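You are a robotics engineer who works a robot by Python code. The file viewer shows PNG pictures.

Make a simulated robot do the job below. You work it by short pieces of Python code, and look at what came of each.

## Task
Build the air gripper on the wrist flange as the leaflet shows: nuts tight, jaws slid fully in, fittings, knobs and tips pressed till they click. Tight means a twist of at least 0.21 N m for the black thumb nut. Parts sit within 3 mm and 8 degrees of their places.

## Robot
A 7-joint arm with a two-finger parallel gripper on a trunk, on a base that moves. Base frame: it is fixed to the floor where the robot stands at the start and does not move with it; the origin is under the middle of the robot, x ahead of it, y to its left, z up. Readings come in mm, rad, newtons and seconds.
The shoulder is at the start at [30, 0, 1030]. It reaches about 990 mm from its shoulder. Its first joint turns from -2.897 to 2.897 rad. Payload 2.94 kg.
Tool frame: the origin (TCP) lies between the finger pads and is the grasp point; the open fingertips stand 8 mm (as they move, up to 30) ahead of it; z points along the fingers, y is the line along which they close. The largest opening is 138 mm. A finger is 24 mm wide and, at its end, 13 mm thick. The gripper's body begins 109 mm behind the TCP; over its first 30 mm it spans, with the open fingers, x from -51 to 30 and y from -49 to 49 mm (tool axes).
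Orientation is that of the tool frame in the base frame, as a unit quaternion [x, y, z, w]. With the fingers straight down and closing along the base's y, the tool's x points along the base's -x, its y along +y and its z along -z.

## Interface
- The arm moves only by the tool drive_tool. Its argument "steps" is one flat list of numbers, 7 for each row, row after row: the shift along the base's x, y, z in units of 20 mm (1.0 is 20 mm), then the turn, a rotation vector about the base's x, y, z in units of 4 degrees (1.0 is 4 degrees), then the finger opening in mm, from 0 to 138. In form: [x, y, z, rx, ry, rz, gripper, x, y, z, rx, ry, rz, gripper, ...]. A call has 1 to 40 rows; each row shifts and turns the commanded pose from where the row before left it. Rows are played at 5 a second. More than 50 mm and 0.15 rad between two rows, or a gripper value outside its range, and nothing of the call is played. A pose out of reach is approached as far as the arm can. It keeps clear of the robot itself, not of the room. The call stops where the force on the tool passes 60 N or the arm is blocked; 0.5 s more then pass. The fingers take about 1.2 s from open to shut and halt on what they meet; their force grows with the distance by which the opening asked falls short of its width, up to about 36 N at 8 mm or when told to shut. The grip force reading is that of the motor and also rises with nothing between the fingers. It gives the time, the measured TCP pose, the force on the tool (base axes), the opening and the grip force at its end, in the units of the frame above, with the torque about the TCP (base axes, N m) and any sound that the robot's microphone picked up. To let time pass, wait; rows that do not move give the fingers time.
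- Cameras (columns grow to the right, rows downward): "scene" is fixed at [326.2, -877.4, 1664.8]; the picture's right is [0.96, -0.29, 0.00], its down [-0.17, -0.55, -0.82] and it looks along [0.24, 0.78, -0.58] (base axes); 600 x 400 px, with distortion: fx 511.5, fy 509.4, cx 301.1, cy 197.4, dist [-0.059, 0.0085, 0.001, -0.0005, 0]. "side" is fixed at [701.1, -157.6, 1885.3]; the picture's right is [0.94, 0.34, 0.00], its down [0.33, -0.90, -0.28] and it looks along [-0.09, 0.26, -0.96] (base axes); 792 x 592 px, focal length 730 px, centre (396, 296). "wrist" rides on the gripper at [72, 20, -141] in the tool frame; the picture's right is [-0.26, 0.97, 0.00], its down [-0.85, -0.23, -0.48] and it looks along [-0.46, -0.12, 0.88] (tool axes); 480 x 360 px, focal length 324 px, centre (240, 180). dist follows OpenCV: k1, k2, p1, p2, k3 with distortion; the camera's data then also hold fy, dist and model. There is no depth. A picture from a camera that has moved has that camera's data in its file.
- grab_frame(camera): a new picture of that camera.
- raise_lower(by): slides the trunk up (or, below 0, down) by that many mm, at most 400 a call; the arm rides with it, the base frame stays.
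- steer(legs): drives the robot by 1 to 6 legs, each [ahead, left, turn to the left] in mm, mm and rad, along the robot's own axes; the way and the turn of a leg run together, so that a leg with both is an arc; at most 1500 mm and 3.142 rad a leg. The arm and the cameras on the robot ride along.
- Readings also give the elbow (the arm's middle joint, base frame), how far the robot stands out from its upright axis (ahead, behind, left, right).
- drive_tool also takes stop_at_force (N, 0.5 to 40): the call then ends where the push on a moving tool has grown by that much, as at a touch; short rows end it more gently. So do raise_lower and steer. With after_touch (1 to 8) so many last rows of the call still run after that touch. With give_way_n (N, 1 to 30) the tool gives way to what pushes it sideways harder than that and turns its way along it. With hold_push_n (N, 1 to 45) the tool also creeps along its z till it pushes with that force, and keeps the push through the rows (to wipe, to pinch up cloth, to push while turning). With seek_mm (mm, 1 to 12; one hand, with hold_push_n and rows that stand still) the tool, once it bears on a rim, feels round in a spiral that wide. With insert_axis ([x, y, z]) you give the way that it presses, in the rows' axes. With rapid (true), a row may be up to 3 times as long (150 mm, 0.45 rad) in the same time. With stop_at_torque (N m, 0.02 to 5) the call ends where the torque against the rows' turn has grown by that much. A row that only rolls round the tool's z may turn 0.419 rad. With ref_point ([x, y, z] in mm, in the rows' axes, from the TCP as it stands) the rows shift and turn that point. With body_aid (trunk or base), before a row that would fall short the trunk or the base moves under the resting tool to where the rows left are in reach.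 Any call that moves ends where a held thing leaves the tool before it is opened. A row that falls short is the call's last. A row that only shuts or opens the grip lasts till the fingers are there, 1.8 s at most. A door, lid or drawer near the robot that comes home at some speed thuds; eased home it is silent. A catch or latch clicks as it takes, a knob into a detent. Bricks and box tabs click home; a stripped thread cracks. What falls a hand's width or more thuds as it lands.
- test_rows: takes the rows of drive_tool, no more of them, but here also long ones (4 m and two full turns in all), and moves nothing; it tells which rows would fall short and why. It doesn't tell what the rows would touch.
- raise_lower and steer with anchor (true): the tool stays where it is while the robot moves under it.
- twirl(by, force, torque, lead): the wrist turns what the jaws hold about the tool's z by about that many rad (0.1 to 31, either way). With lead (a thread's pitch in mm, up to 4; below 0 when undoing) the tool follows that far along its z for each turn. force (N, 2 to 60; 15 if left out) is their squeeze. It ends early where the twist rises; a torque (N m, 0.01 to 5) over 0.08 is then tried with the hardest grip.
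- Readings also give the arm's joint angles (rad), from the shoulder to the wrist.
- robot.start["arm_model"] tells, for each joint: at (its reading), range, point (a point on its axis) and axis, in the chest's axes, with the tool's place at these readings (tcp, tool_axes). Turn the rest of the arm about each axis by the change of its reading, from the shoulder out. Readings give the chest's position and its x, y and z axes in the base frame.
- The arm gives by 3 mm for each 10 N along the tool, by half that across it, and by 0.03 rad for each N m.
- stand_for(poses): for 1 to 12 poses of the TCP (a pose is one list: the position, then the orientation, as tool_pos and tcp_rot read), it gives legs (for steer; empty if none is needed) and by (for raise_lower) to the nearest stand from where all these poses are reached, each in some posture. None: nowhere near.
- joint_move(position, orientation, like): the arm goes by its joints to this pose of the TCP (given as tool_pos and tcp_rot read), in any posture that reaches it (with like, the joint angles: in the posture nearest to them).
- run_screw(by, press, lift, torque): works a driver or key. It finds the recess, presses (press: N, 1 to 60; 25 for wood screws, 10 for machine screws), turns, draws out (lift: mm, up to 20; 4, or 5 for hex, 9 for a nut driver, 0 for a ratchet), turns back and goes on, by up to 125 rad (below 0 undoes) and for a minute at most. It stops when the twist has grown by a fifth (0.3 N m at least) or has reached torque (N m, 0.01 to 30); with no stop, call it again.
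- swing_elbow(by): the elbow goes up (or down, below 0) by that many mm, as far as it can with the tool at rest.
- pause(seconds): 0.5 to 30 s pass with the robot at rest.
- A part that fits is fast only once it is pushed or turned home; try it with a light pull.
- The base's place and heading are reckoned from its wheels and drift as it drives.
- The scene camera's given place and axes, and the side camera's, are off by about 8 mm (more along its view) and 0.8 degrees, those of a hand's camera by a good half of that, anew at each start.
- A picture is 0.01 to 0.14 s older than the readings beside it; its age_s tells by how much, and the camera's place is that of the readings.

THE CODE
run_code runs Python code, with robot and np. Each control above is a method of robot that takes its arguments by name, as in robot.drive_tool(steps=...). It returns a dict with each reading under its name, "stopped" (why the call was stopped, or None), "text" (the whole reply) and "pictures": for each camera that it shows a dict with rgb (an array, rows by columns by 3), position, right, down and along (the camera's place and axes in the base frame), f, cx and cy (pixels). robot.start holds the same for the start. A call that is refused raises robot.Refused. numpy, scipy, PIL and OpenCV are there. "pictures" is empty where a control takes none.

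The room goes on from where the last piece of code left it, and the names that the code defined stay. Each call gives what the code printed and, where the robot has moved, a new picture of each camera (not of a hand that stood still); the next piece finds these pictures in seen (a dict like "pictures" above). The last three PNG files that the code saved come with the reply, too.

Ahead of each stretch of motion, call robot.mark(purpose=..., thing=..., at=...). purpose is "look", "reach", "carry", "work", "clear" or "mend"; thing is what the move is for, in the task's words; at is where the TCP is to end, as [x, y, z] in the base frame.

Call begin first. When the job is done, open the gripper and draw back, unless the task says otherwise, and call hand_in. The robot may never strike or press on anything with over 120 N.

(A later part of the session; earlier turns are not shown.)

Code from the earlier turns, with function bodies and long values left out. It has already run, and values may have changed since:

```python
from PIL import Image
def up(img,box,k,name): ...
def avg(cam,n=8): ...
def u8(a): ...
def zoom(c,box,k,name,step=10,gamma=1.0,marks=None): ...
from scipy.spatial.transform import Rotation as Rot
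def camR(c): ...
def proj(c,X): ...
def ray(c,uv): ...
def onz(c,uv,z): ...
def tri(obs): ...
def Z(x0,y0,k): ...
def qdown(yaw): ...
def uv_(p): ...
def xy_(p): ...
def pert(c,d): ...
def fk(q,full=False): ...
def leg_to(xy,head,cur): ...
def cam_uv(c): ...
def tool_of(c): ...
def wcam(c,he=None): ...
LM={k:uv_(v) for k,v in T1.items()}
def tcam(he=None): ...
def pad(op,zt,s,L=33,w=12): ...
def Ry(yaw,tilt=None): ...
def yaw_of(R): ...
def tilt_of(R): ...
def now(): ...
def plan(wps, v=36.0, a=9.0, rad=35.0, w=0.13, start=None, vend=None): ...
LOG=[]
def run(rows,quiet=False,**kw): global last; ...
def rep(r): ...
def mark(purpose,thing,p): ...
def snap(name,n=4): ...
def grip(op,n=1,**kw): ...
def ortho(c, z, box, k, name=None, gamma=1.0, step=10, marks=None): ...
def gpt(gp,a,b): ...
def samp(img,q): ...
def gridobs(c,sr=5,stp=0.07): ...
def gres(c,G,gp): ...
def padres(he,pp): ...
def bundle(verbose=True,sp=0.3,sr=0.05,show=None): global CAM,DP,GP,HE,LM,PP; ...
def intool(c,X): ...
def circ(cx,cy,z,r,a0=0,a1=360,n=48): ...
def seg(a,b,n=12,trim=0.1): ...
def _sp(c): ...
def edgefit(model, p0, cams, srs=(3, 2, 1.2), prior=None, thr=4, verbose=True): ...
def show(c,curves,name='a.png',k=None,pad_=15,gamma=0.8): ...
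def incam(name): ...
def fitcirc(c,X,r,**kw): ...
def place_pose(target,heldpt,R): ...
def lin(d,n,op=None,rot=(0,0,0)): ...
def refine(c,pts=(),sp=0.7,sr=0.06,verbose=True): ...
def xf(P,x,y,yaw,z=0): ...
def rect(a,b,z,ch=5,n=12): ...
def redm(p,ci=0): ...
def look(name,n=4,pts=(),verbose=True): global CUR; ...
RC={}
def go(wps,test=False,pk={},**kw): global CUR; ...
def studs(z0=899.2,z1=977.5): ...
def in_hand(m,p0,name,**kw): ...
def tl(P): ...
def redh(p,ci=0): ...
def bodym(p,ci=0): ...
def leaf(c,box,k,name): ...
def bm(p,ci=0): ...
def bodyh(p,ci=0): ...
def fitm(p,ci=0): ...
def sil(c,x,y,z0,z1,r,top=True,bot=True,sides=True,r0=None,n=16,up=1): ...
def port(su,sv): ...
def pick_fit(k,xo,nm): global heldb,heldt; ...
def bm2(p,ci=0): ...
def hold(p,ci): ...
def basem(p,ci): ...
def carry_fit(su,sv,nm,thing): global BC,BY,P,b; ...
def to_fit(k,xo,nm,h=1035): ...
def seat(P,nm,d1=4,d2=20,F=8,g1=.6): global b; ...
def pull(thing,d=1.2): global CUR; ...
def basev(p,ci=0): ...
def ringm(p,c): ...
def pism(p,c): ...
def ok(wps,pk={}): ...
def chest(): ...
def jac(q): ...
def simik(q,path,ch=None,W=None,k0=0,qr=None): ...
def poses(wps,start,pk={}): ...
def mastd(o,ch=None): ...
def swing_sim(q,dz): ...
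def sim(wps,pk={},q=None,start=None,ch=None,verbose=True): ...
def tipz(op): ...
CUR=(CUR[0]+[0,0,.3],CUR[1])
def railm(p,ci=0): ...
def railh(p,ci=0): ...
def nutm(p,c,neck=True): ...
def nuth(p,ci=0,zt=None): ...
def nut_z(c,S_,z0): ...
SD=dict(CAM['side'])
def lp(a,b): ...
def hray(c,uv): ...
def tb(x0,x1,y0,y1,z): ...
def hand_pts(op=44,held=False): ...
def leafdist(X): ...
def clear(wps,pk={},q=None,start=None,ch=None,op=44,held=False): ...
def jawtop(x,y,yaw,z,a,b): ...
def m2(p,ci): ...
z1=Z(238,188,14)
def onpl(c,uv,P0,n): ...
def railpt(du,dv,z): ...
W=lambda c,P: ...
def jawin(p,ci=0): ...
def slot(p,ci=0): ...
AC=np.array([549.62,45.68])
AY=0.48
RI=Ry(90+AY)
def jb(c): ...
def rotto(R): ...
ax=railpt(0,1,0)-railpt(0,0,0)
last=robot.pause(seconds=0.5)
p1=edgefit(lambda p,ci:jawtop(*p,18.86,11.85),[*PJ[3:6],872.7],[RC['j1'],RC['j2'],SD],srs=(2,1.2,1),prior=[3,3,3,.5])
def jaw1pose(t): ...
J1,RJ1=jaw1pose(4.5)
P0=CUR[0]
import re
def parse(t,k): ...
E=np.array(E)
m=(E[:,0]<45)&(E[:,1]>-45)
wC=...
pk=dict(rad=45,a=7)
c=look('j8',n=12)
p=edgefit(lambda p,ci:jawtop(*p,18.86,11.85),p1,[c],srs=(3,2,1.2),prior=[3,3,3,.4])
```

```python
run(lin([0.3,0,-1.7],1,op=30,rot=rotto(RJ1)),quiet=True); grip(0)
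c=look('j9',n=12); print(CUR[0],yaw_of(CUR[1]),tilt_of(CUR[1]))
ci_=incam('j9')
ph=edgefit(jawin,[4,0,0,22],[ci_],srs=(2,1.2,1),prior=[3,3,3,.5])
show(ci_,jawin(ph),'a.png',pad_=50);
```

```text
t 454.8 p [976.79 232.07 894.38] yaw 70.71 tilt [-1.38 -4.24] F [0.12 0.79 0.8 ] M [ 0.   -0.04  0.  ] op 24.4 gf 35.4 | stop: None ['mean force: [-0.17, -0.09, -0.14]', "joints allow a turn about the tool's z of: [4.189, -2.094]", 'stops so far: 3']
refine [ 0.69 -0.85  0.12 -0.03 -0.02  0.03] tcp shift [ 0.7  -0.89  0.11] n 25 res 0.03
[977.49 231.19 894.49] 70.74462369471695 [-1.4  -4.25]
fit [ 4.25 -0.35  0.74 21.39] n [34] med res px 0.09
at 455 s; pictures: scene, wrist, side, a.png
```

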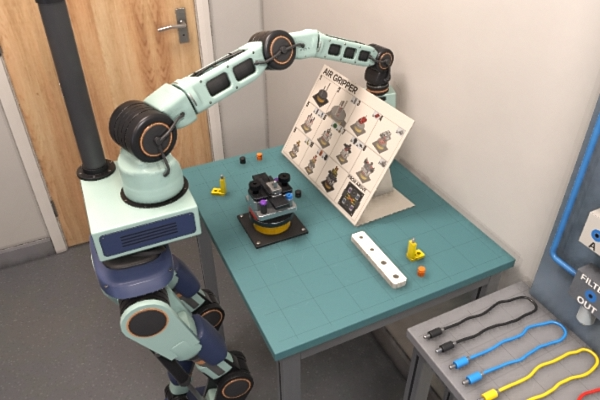

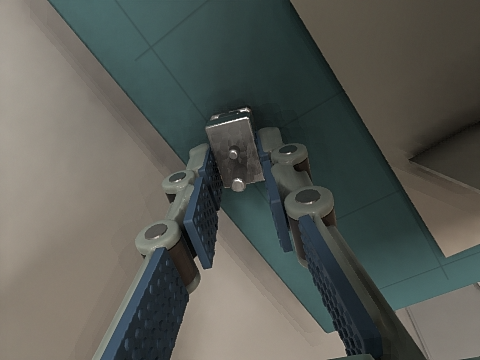

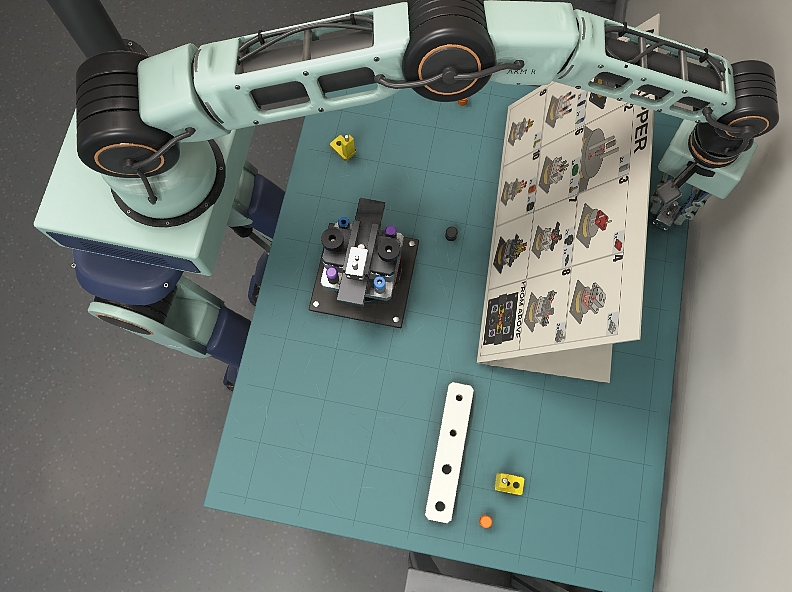

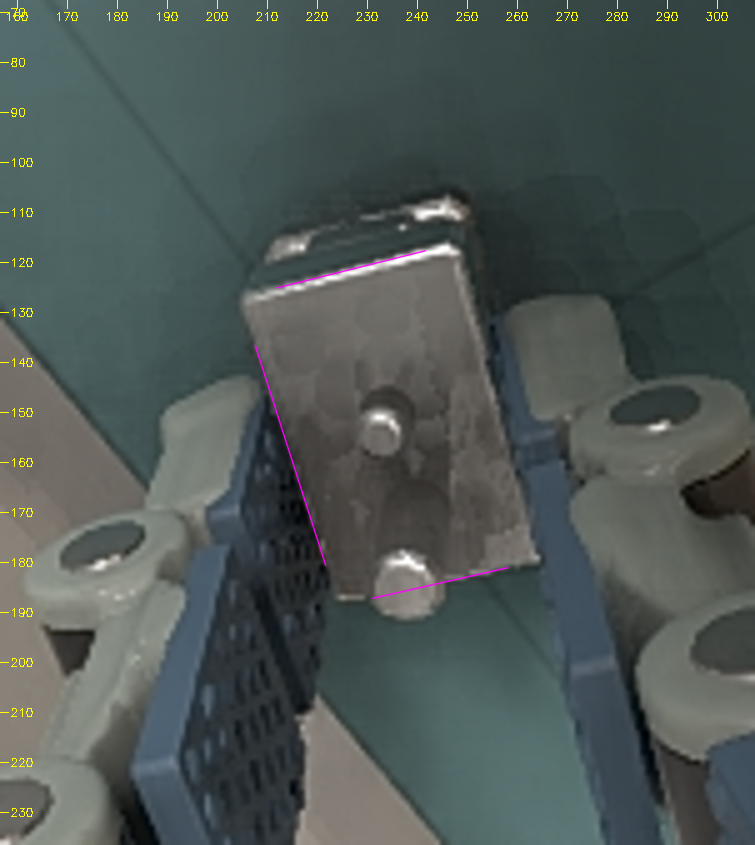

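```python
def jawfull(x,y,yaw,z,g,parts='abcdTS'):
    xt,ht,rt,xs,hs,rs=g; r_=rect(18.9,11.85,0,ch=2,n=10); o=[]
    for i,k in enumerate('abcd'):
        if k in parts: o.append(r_[i])
    if 'T' in parts: o.append(circ(xt,0,ht,rt,n=24))
    if 'S' in parts: o.append(circ(xs,0,hs,rs,n=16))
    return [xf(q,x,y,yaw,z) for q in o]
cams=[RC['j1'],RC['j2'],RC['j8'],SD]
# triangulate pin tops
T1=tri([(RC['j1'],z1(383,908)),(RC['j8'],Z(155.5,67.5,5)(405,584)),(SD,Z(635,185,10)(405,186))]); print(T1)
S1=tri([(RC['j1'],z1(390,618)),(RC['j8'],Z(155.5,67.5,5)(380,433)),(SD,Z(635,185,10)(342,281))]); print(S1)
for X in(T1[0],S1[0]): print(xf(X-[p1[0],p1[1],872.5],0,0,-p1[2]))
def mg(p,ci):
    o=[]
    if ci!=2: o+=jawfull(*p[:3],p[6],p[7:])
    o+=jawfull(*p[3:6],p[6],p[7:]); return o
pg=edgefit(mg,[972.6,139.8,-93.7,*p1[:3],872.5,10,18,3.7,-1.5,6,2.3],cams[:3],srs=(1.5,1.2,1))
show(cams[0],mg(pg,0),'a.png',k=7); show(cams[2],mg(pg,2),'b.png');
```

```text
(array([981.78, 234.8 , 890.2 ]), [array([0.04, 0.15]), array([ 0.74, -0.5 ]), array([0.3, 0.1])])
(array([977.43, 222.78, 880.12]), [array([-0.14,  0.25]), array([ 1.09, -1.  ]), array([0.4 , 0.06])])
[ 8.9  -0.23 17.7 ]
[-3.88 -0.05  7.62]
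fit [972.99 139.91 -92.89 978.68 226.63  70.91 872.28   9.22  18.     3.49  -1.64   6.3    2.13] n [147, 141, 73] med res px 0.17
at 455 s; pictures: a.png, b.png
```

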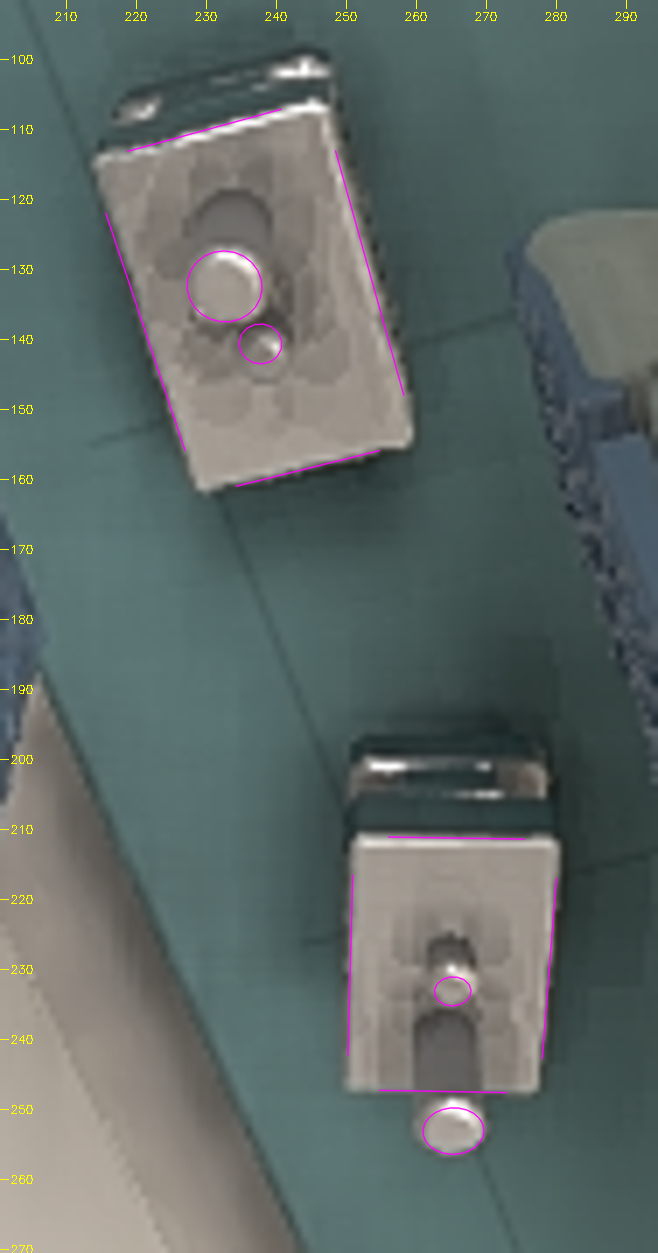

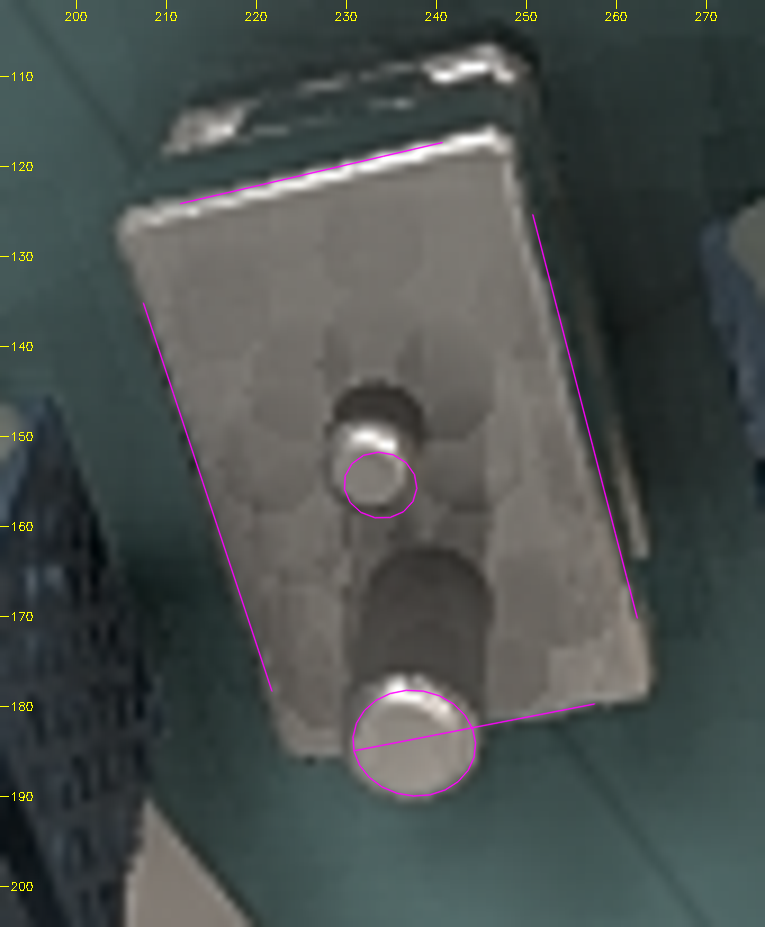

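```python
GJ=[9,18,3.6,-3,7,2.3]
def jaw3(p,ci=0,parts='abcT'):
    # jaw pose in the tool frame: top centre x,y,z and rotvec (deg); R_base puts jaw z up = -tool z, tall pin toward -tool x
    R=Rot.from_rotvec(np.radians(p[3:6])).as_matrix()@np.diag([-1.,1,-1])
    return [p[:3]+q@R.T for q in jawfull(0,0,0,0,GJ,parts)]
p0=np.r_[intool(RC['j9'],[978.68,226.63,872.4]),np.degrees(Rot.from_matrix(RC['j9']['tR'].T@Rot.from_euler('z',70.9,degrees=True).as_matrix()@np.diag([-1.,1,-1])).as_rotvec())]; print(p0)
ph=edgefit(lambda p,ci:jaw3(p,parts='abdT'),p0,[incam('j9')],srs=(1.5,1.2,1),prior=[2,2,.4,5,.5,3])
show(incam('j9'),jaw3(ph,parts='abdT'),'a.png')
RI1=Ry(90+AY,(0,-3.8,0)); HJ1=np.array([4.2,1.2,44.6])
Hov=place_pose(railpt(0,59,963.4+39),HJ1,RI1); print(Hov)
wD=[(J1+[-1,0,22],RJ1,0),((969,230,955),Ry(81,(-1,-3.3,0)),0),((960,227,1060),Ry(83,(-1,-5.5,0)),0),((935,220,1208),Ry(84,(-1,-15,0)),0),((790,175,1185),Ry(87,(0,-9,0)),0),(Hov+[4,1,14],RI1,0),(Hov,RI1,0)]
pk=dict(rad=50,a=7); print(ok(wD,pk)); o=clear(wD,pk,op=24,held=True)
```

```text
[ 3.94 -0.89 22.22 -4.48  0.07 -0.16]
fit [ 3.88 -0.82 22.26 -5.56 -0.59 -0.07] n [51] med res px 0.11
[ 547.33  108.89 1046.98]
True
[977. 231. 899.] hand-leaf    7 wall   11 | fore   45 wrist   43 wall   29 | elbow [364. 107.  90.] d 689 [-0.34  1.23 -0.31  0.72  0.27  1.16 -1.1 ]
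[977. 231. 909.] hand-leaf    9 wall   11 | fore   54 wrist   45 wall   29 | elbow [362. 106.  95.] d 689 [-0.34  1.21 -0.31  0.72  0.27  1.17 -1.1 ]
[975. 231. 925.] hand-leaf   12 wall   13 | fore   68 wrist   45 wall   30 | elbow [360. 105. 104.] d 688 [-0.34  1.19 -0.3   0.72  0.26  1.19 -1.14]
[971. 230. 944.] hand-leaf   18 wall   17 | fore   85 wrist   45 wall   33 | elbow [357. 103. 116.] d 687 [-0.33  1.15 -0.29  0.74  0.25  1.22 -1.22]
[968. 230. 972.] hand-leaf   22 wall   23 | fore  110 wrist   49 wall   37 | elbow [350. 101. 134.] d 685 [-0.33  1.1  -0.28  0.75  0.23  1.25 -1.28]
[ 965.  229. 1007.] hand-leaf   25 wall   27 | fore  141 wrist   65 wall   42 | elbow [342. 100. 153.] d 684 [-0.34  1.04 -0.29  0.77  0.23  1.28 -1.29]
[ 961.  227. 1042.] hand-leaf   38 wall   33 | fore  173 wrist   88 wall   49 | elbow [333.  98. 172.] d 682 [-0.35  0.98 -0.29  0.78  0.22  1.31 -1.3 ]
[ 957.  226. 1077.] hand-leaf   38 wall   40 | fore  205 wrist  115 wall   58 | elbow [320.  97. 192.] d 680 [-0.36  0.92 -0.3   0.81  0.21  1.32 -1.31]
[ 951.  225. 1111.] hand-leaf   39 wall   50 | fore  236 wrist  143 wall   69 | elbow [306.  96. 214.] d 675 [-0.37  0.85 -0.31  0.85  0.19  1.32 -1.31]
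[ 946.  223. 1146.] hand-leaf   46 wall   56 | fore  268 wrist  173 wall   82 | elbow [290.  94. 234.] d 671 [-0.39  0.78 -0.32  0.88  0.18  1.32 -1.32]
[ 938.  221. 1177.] hand-leaf   49 wall   63 | fore  298 wrist  202 wall   95 | elbow [273.  91. 251.] d 667 [-0.4   0.71 -0.33  0.92  0.17  1.32 -1.32]
[ 921.  216. 1196.] hand-leaf   52 wall   79 | fore  317 wrist  219 wall  114 | elbow [253.  88. 271.] d 656 [-0.42  0.63 -0.34  1.    0.15  1.3  -1.33]
[ 895.  208. 1201.] hand-leaf   41 wall  105 | fore  325 wrist  226 wall  139 | elbow [228.  81. 292.] d 636 [-0.44  0.54 -0.35  1.13  0.13  1.27 -1.34]
[ 863.  198. 1197.] hand-leaf   38 wall  139 | fore  326 wrist  226 wall  168 | elbow [201.  73. 310.] d 609 [-0.47  0.45 -0.35  1.29  0.12  1.22 -1.36]
[ 830.  187. 1191.] hand-leaf   44 wall  172 | fore  329 wrist  229 wall  197 | elbow [176.  63. 325.] d 582 [-0.48  0.36 -0.36  1.42  0.1   1.19 -1.37]
[ 797.  178. 1183.] hand-leaf   66 wall  205 | fore  331 wrist  233 wall  225 | elbow [151.  52. 337.] d 555 [-0.5   0.28 -0.36  1.55  0.08  1.16 -1.38]
[ 766.  169. 1172.] hand-leaf   88 wall  236 | fore  332 wrist  237 wall  254 | elbow [128.  41. 346.] d 525 [-0.51  0.21 -0.36  1.68  0.06  1.12 -1.38]
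[ 736.  160. 1157.] hand-leaf  108 wall  265 | fore  332 wrist  241 wall  282 | elbow [107.  30. 352.] d 493 [-0.53  0.14 -0.36  1.81  0.03  1.07 -1.38]
[ 706.  152. 1141.] hand-leaf  127 wall  294 | fore  334 wrist  248 wall  310 | elbow [ 86.  19. 357.] d 461 [-0.54  0.07 -0.36  1.93  0.01  1.02 -1.37]
[ 675.  144. 1125.] hand-leaf  145 wall  323 | fore  339 wrist  259 wall  338 | elbow [ 67.   8. 360.] d 429 [-0.54  0.01 -0.36  2.04 -0.02  0.98 -1.36]
[ 645.  135. 1110.] hand-leaf  164 wall  352 | fore  346 wrist  272 wall  366 | elbow [ 48.  -4. 361.] d 397 [-0.54 -0.05 -0.36  2.15 -0.04  0.94 -1.35]
[ 615.  127. 1094.] hand-leaf  183 wall  381 | fore  356 wrist  288 wall  394 | elbow [ 29. -15. 361.] d 365 [-0.54 -0.11 -0.36  2.26 -0.07  0.9  -1.34]
[ 588.  120. 1080.] hand-leaf  199 wall  407 | fore  366 wrist  303 wall  419 | elbow [ 13. -24. 360.] d 337 [-0.54 -0.16 -0.36  2.35 -0.09  0.87 -1.33]
[ 567.  114. 1069.] hand-leaf  212 wall  427 | fore  376 wrist  315 wall  439 | elbow [ -0. -32. 359.] d 315 [-0.53 -0.21 -0.36  2.42 -0.11  0.85 -1.33]
[ 553.  110. 1060.] hand-leaf  220 wall  441 | fore  382 wrist  322 wall  452 | elbow [ -8. -36. 358.] d 299 [-0.53 -0.23 -0.36  2.47 -0.12  0.83 -1.32]
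[ 548.  109. 1051.] hand-leaf  219 wall  445 | fore  381 wrist  321 wall  456 | elbow [ -6. -35. 358.] d 290 [-0.53 -0.22 -0.36  2.5  -0.12  0.79 -1.32]
[ 547.  109. 1047.] hand-leaf  218 wall  446 | fore  380 wrist  320 wall  458 | elbow [ -4. -34. 358.] d 287 [-0.53 -0.22 -0.36  2.51 -0.12  0.78 -1.33]
at 455 s; pictures: scene, wrist, side, a.png
```

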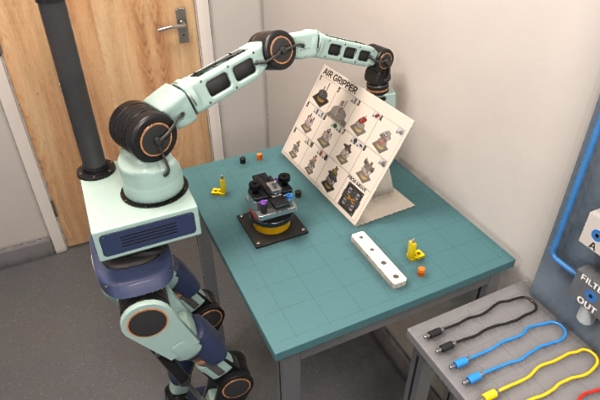

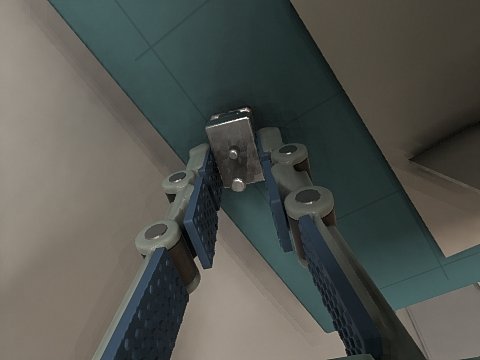

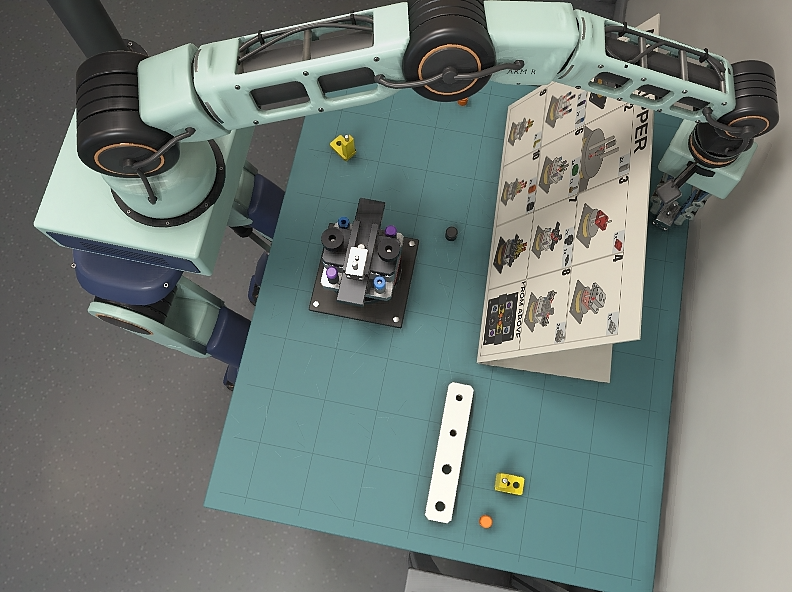

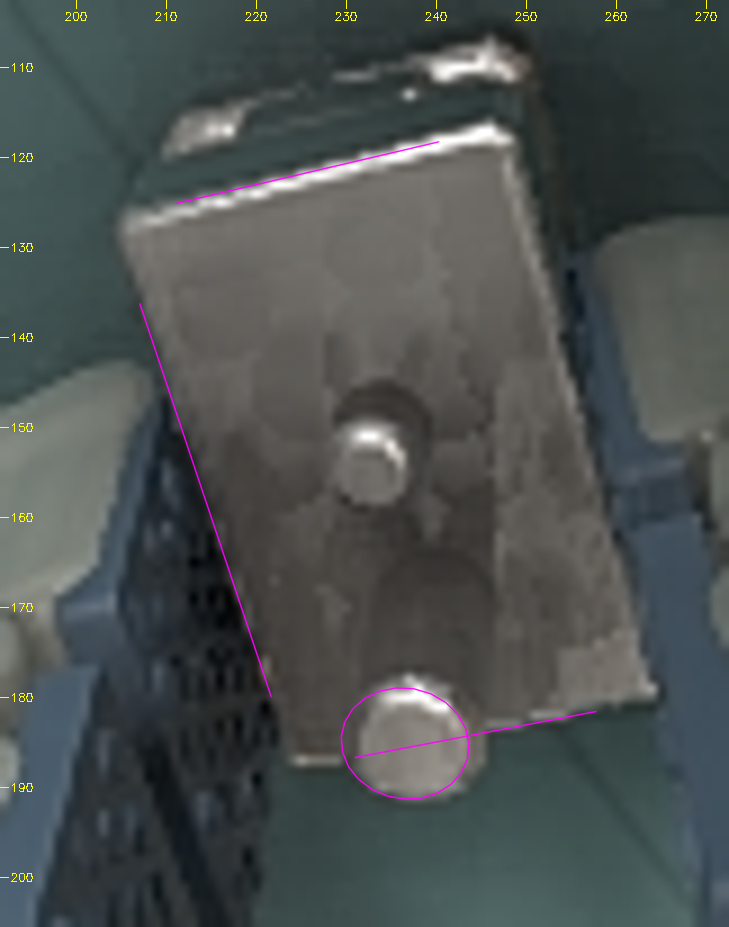

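```python
RI1=Ry(90+AY,(0,-3.2,0)); Hov=place_pose(railpt(0,59,963.4+39),HJ1,RI1)
wD[-2]=(Hov+[4,1,14],RI1,0); wD[-1]=(Hov,RI1,0)
mark('carry','jaw',Hov-[0,0,39])
r=go(wD,pk=pk)
if not r['stopped']:
    last=robot.raise_lower(by=-25); rep(last)
print(last['joint angles'],chest()[0])
c=look('j10',n=24); print(CUR[0],yaw_of(CUR[1]),tilt_of(CUR[1]))
zoom(c,(190,85,285,205),9,'a.png',gamma=.7);
```

```text
t 460.7 p [ 548.91  108.92 1048.06] yaw 90.31 tilt [-0.13 -3.05] F [-0.93 -0.16 -1.3 ] M [ 0.02 -0.02 -0.01] op 24.4 gf 36.0 | stop: None ["joints allow a turn about the tool's z of: [1.745, -2.793]", 'stops so far: 3']
t 461.5 p [ 548.85  108.37 1022.3 ] yaw 90.24 tilt [-0.19 -3.06] F [ 0.23 -1.15 -1.1 ] M [-0.01  0.    0.  ] op 24.4 gf 36.1 | stop: None ['stops so far: 3']
[-0.524, -0.201, -0.358, 2.487, -0.113, 0.794, -1.33] [ 256.93   79.17 1142.  ]
refine [-0.    0.62  0.15  0.   -0.04 -0.03] tcp shift [0.12 0.62 0.17] n 228 res 0.08
[ 548.98  108.99 1022.47] 90.21500668930567 [-0.18 -3.1 ]
at 461 s; pictures: scene, wrist, side, a.png
```

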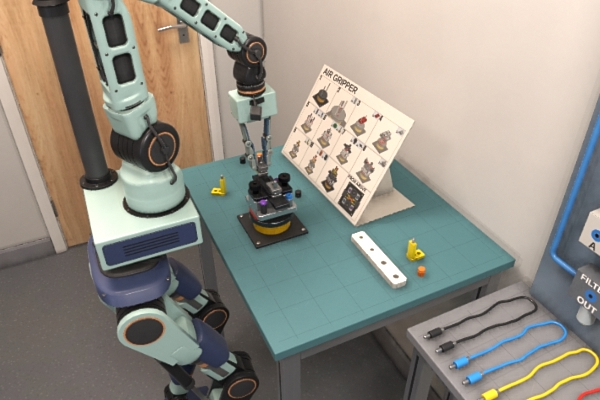

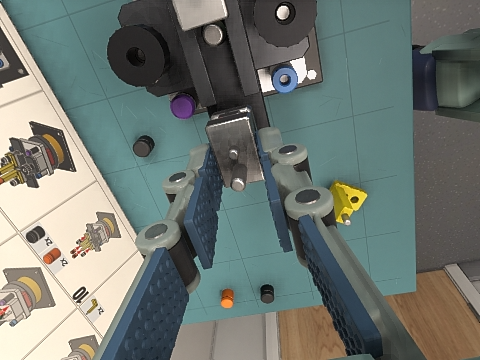

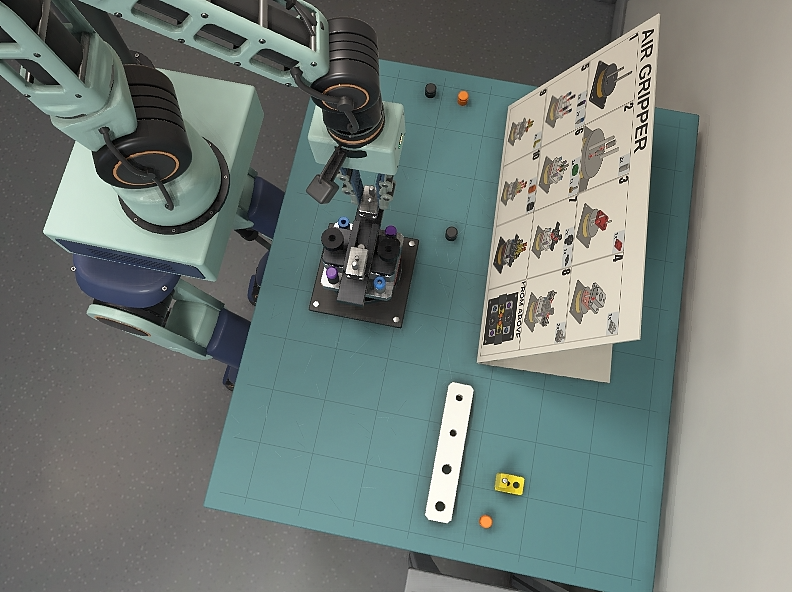

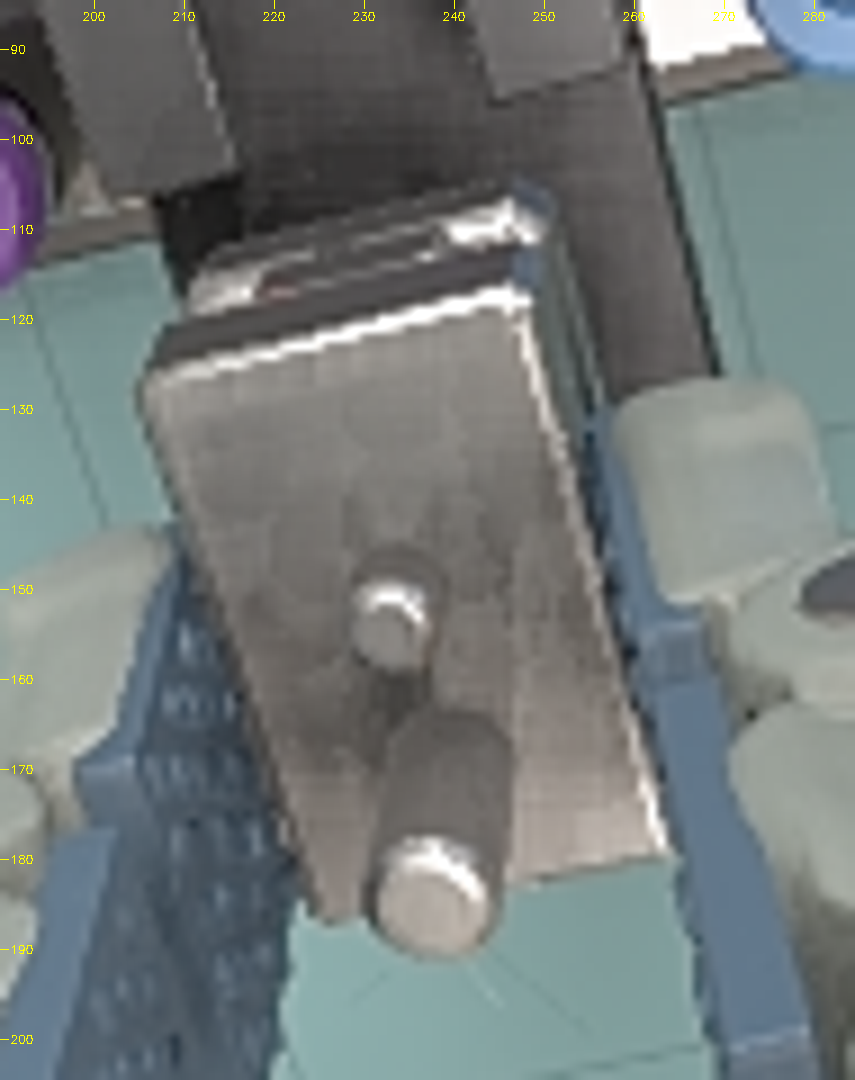

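```python
A=zoom(RC['j8'],(198,98,272,198),8,None,gamma=.7); B=zoom(c,(198,98,272,198),8,None,gamma=.7)
p8=np.r_[intool(RC['j8'],[978.68,226.63,872.4]),np.degrees(Rot.from_matrix(RC['j8']['tR'].T@Rot.from_euler('z',70.9,degrees=True).as_matrix()@np.diag([-1.,1,-1])).as_rotvec())]; print(p8)
def jw(p):
    R=Rot.from_rotvec(np.radians(p[3:6])).as_matrix()@np.diag([-1.,1,-1])
    cs=[np.array([[19,12,-.5],[19,-12,-.5],[-19,-12,-.5],[-19,12,-.5],[19,12,-.5]]),circ(9,0,17.2,4,n=24),circ(9,0,0,4,n=24),circ(-3,0,6.2,3,n=24),np.array([[-17,12,-23],[-19,10,-23],[-19,-10,-23],[-17,-12,-23]])]
    return [p[:3]+q@R.T for q in cs]
ct=incam('j10')
pe=np.array([3.95,-0.35,21.9,-3.2,0,0])
A=zoom(RC['j8'],(198,98,272,198),8,None,gamma=.7,marks=[proj(ct,q) for q in jw(p8)]); B=zoom(c,(198,98,272,198),8,None,gamma=.7,marks=[proj(ct,q) for q in jw(pe)])
Image.fromarray(np.hstack([A,B])).save('a.png')
```

```text
[ 3.92 -0.74 23.82 -4.48  0.56  0.31]
at 461 s; pictures: a.png
```

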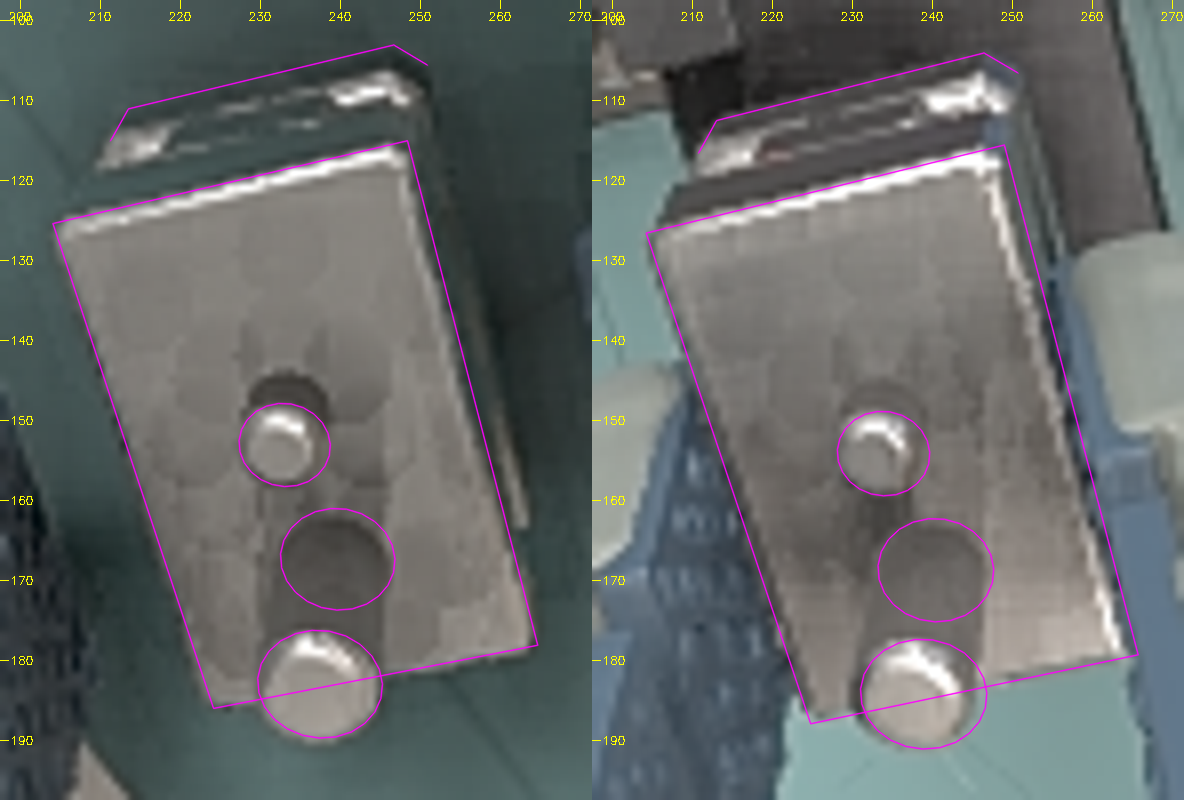

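```python
pe=np.array([3.95,-0.6,22.0,-4.1,0.3,0.1]); Rin=Rot.from_rotvec(np.radians(pe[3:6])).as_matrix()@np.diag([-1.,1,-1])
HJ=pe[:3]+Rin@[0,0,-23.1]; RI1=Rot.from_euler('z',90+AY,degrees=True).as_matrix()@Rin.T; print(HJ,tilt_of(RI1),yaw_of(RI1))
b,d=jb(c); print(b,d,rotto(RI1))
T=place_pose(railpt(0,58.5,963.4+4.5),HJ,RI1); e=T-CUR[0]; print(e, ok([(place_pose(railpt(0,58.5,963.4),HJ,RI1),RI1,0),(place_pose(railpt(0,22,963.4),HJ,RI1),RI1,0)]))
run(lin([e[0]*.8,e[1]*.8,e[2]],2,rot=rotto(RI1)*.9),quiet=True)
c=look('j11'); b,d=jb(c); print(b,d,rotto(RI1))
e=railpt(0,58.5,963.4)-b
run(lin([e[0]*.5,0,-1],1)+lin([0,0,-(d[2]+1.0)],5),stop_at_force=2.5)
c=look('j12'); b,d=jb(c); print(b,d,rotto(RI1))
zoom(c,(150,20,330,205),5,'a.png',gamma=.6);
```

```text
[ 4.07  1.05 45.04] [ 0.34 -4.09] 90.5906448858688
[550.38 104.77 977.45] [ 1.25 59.08 14.05] [ 0.5  -1.    0.37]
[-2.06 -1.   -9.55] True
refine [-0.45 -0.38  0.07 -0.05 -0.02  0.04] tcp shift [-0.45 -0.47  0.02] n 224 res 0.09
[549.64 104.31 967.  ] [ 0.51 58.63  3.6 ] [ 0.24 -0.36 -0.09]
t 463.9 p [ 546.15  108.75 1008.09] yaw 90.75 tilt [ 0.12 -3.78] F [ 0.83  0.79 -1.1 ] M [ 0.03 -0.06 -0.02] op 24.4 gf 35.9 | stop: stopped in row 6: the force on the tool changed by as much as was asked; the commanded pose now lies on the row's line, as far along as the tool got ["joints allow a turn about the tool's z of: [1.745, -2.793]", 'stops so far: 3', "stopped in row 6: the force on the tool changed by as much as was asked; the commanded pose now lies on the row's line, as far along as the tool got"]
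refine [ 0.37  0.14  0.21  0.01 -0.08 -0.03] tcp shift [0.58 0.15 0.27] n 222 res 0.09
[548.77 104.92 963.34] [-0.35 59.24 -0.06] [ 0.22 -0.24 -0.13]
at 464 s; pictures: scene, wrist, side, a.png
```

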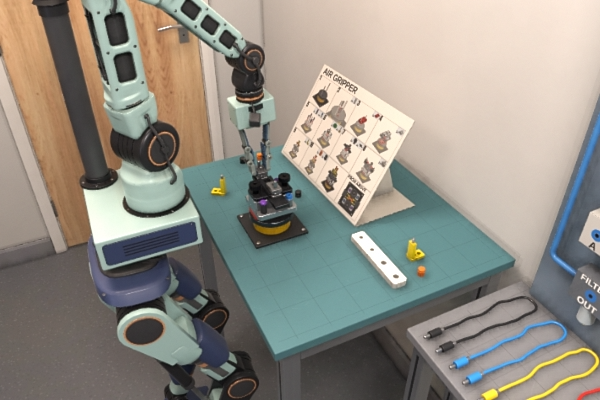

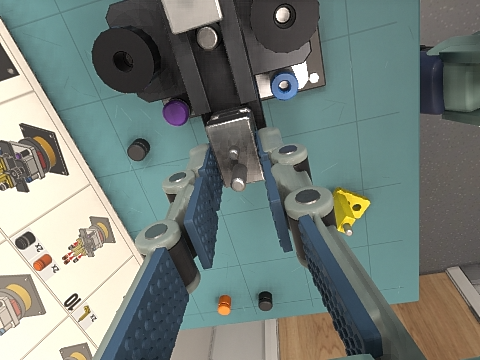

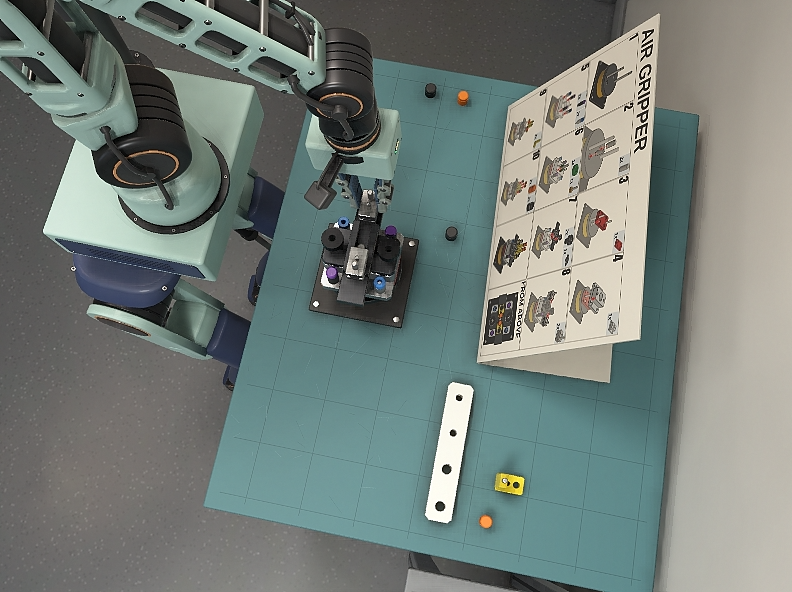

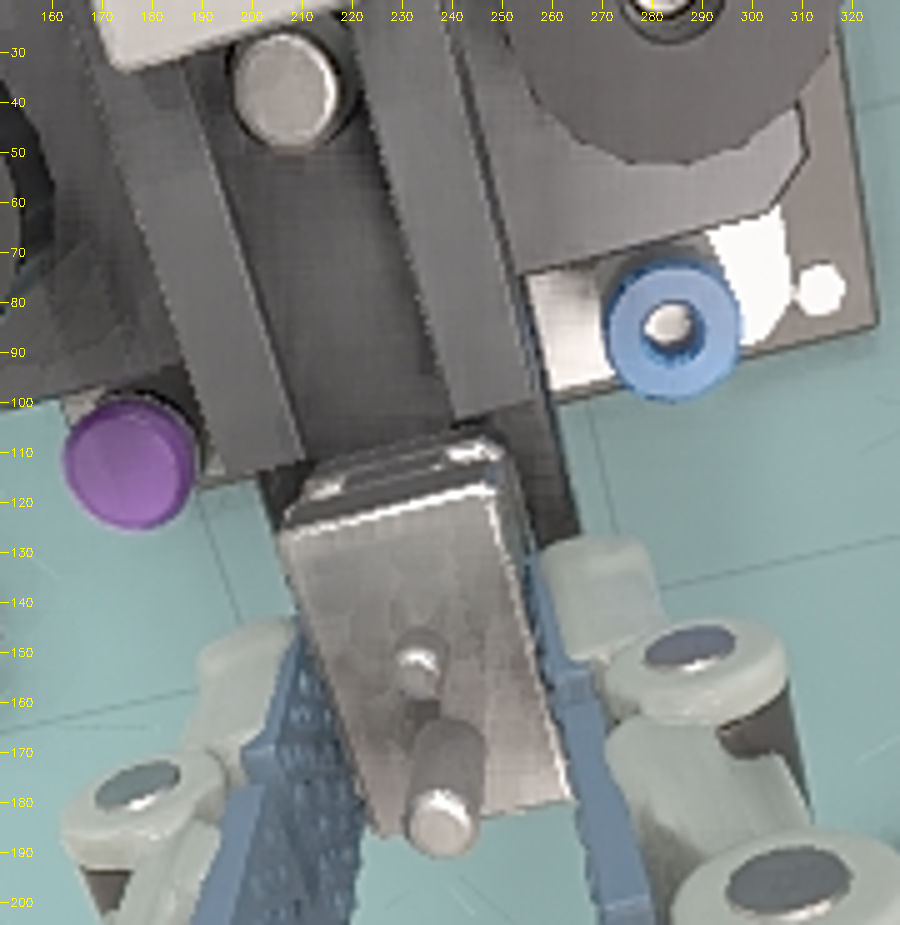

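```python
mark('work','jaw',place_pose(railpt(0,25,963.4),HJ,RI1))
run(lin(-ax*2+[0.3,0,0],1)+lin(-ax*6,3)+lin(-ax*22,6)+lin(-ax*8,5),stop_at_force=7)
c=look('j13',n=12); b,d=jb(c); print(b,d,rotto(RI1))
zoom(c,(150,20,330,205),5,'a.png',gamma=.6);
```

```text
t 467.1 p [ 547.88   72.57 1009.39] yaw 90.78 tilt [ 0.69 -3.52] F [-0.12  6.59 -2.1 ] M [0.3  0.05 0.01] op 24.4 gf 35.8 | stop: None ["joints allow a turn about the tool's z of: [1.745, -2.618]", 'stops so far: 3']
refine [-0.38  1.33 -0.48 -0.1  -0.1  -0.03] tcp shift [-0.1   1.07 -0.57] n 240 res 0.12
[549.64  70.02 963.77] [ 0.23 24.34  0.37] [-0.24 -0.47 -0.17]
at 467 s; pictures: scene, wrist, side, a.png
```

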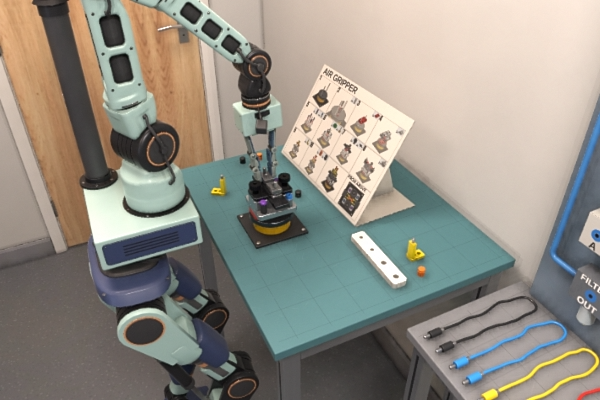

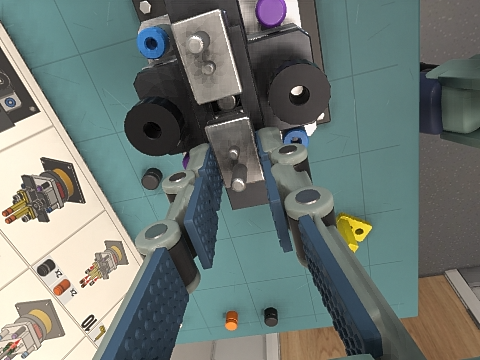

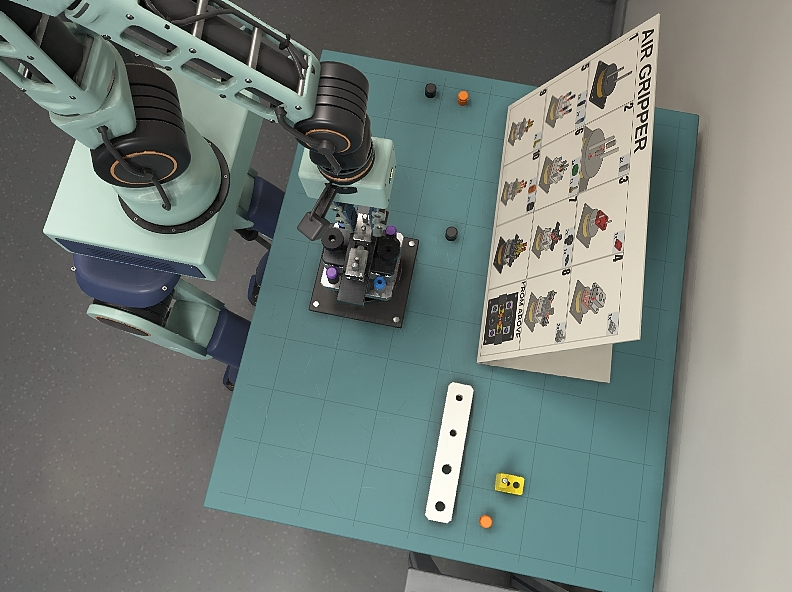

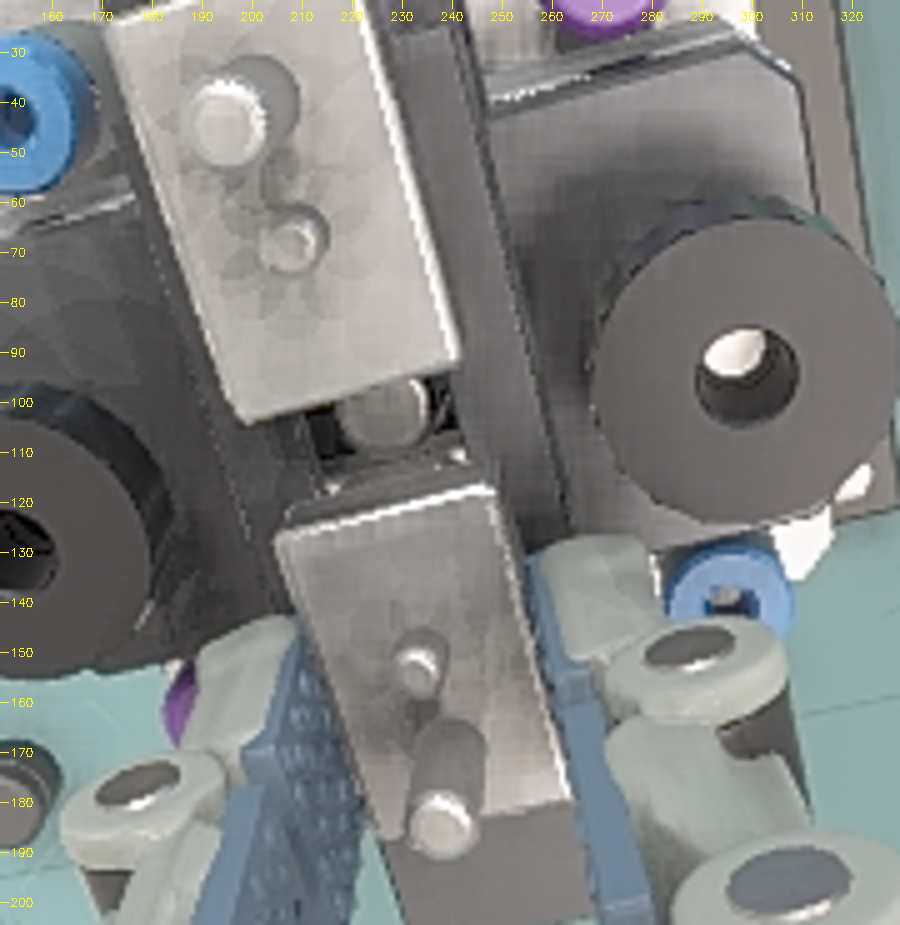

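```python
def torail(x,y): return xf(np.array([x-AC[0],y-AC[1],0]),0,0,-AY)[:2]
pa=edgefit(lambda p,ci:jawtop(*p,18.9,11.9),[*railpt(0,-25,0)[:2],-90+AY,986.5],[c],srs=(3,2,1.2),prior=[3,3,3,.4]); print(torail(*pa[:2]))
show(c,jawtop(*pa,18.9,11.9),'a.png')
pr_=edgefit(lambda p,ci:[circ(p[0],p[1],970.0,p[2],n=24)],[549.4,45.6,5.5],[RC['j12']],srs=(3,2,1.2)); print(torail(*pr_[:2]))
# views of the yellow fingers
for nm in('fing1pin','fing2pin'):
    X=LM[nm]-[0,0,30]; L=[]
    for k,cc in RC.items():
        q=proj(cc,X); dd=(X-cc['position'])@cc['along']
        if dd>0 and 15<q[0]<465 and 15<q[1]<345: L.append((int(np.linalg.norm(X-cc['position'])),k,q.round().astype(int).tolist()))
    print(nm,sorted(L)[:24])
```

```text
fit [550.59  19.94 -88.57 986.2 ] n [48] med res px 0.15
[  0.76 -25.75]
fit [549.91  46.74   5.1 ] n [24] med res px 0.10
[0.3  1.06]
fing1pin [(222, 'p2', [304, 201]), (243, 'p1', [301, 185]), (320, 'f22b', [314, 260]), (326, 'f12', [388, 247]), (327, 'f11', [387, 246]), (327, 'f6', [387, 246]), (328, 'f7', [388, 246]), (329, 'f13', [386, 244]), (329, 'f4', [386, 244]), (329, 'f5', [386, 244]), (329, 'f8', [387, 245]), (330, 'f22a', [311, 249]), (330, 'f9', [386, 244]), (332, 'f21', [309, 246]), (333, 'j12', [341, 213]), (337, 'j11', [341, 211]), (338, 'f10', [381, 236]), (340, 'q4', [452, 194]), (340, 'q5', [452, 193]), (345, 'j10', [340, 204]), (347, 'f3', [377, 227]), (356, 'j13', [345, 238]), (356, 'k5', [350, 280]), (357, 'p4', [465, 82])]
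fing2pin [(193, 'f20', [73, 94]), (204, 'f2', [115, 176]), (217, 'f19', [91, 84]), (229, 'f1', [127, 156]), (229, 'f24', [150, 248]), (247, 'f23', [159, 228]), (458, 'q1b', [54, 294]), (466, 'n10', [24, 295]), (467, 'n11', [27, 297]), (469, 'n6', [25, 287]), (497, 'r4', [94, 340]), (501, 'r3', [95, 338]), (507, 'b3', [100, 330]), (607, 'j0', [294, 297])]
at 467 s; pictures: a.png
```

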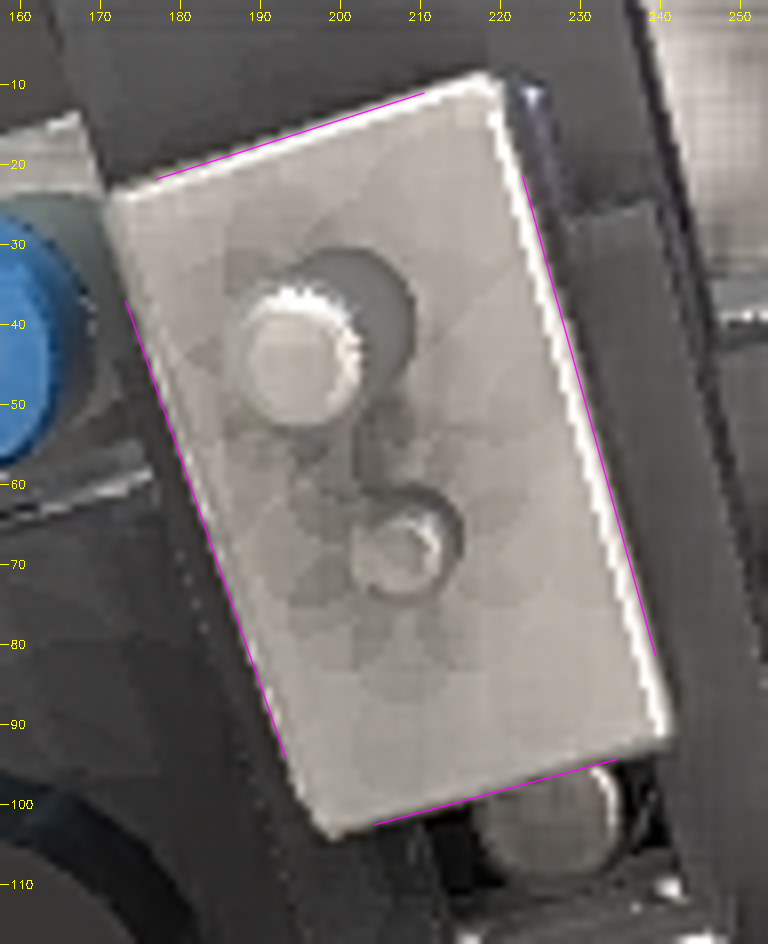

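```python
def crop(c,X,h=32,k=None,size=420):
    q=proj(c,X); s=c['f']/((X-c['position'])@c['along']); r=int(h*s*1.25); k=max(2,size//(2*r))
    a=zoom(c,(q[0]-r,q[1]-r,q[0]-r+size//k+1,q[1]-r+size//k+1),k,None,gamma=.9); o=np.zeros((size,size,3),np.uint8); a=a[:size,:size]; o[:a.shape[0],:a.shape[1]]=a; return o
X1=(LM['fing1pin']+LM['fing1hole'])/2; X2=(LM['fing2pin']+LM['fing2hole'])/2
Image.fromarray(np.vstack([np.hstack([crop(RC[k],X1) for k in ks]) for ks in[('p2','p1','f4'),('j12','k5','q4')]])).save('a.png')
Image.fromarray(np.vstack([np.hstack([crop(RC[k],X2) for k in ks]) for ks in[('f20','f2','f19'),('f1','f24','f23')]])).save('b.png')
```

```text
at 467 s; pictures: a.png, b.png
```

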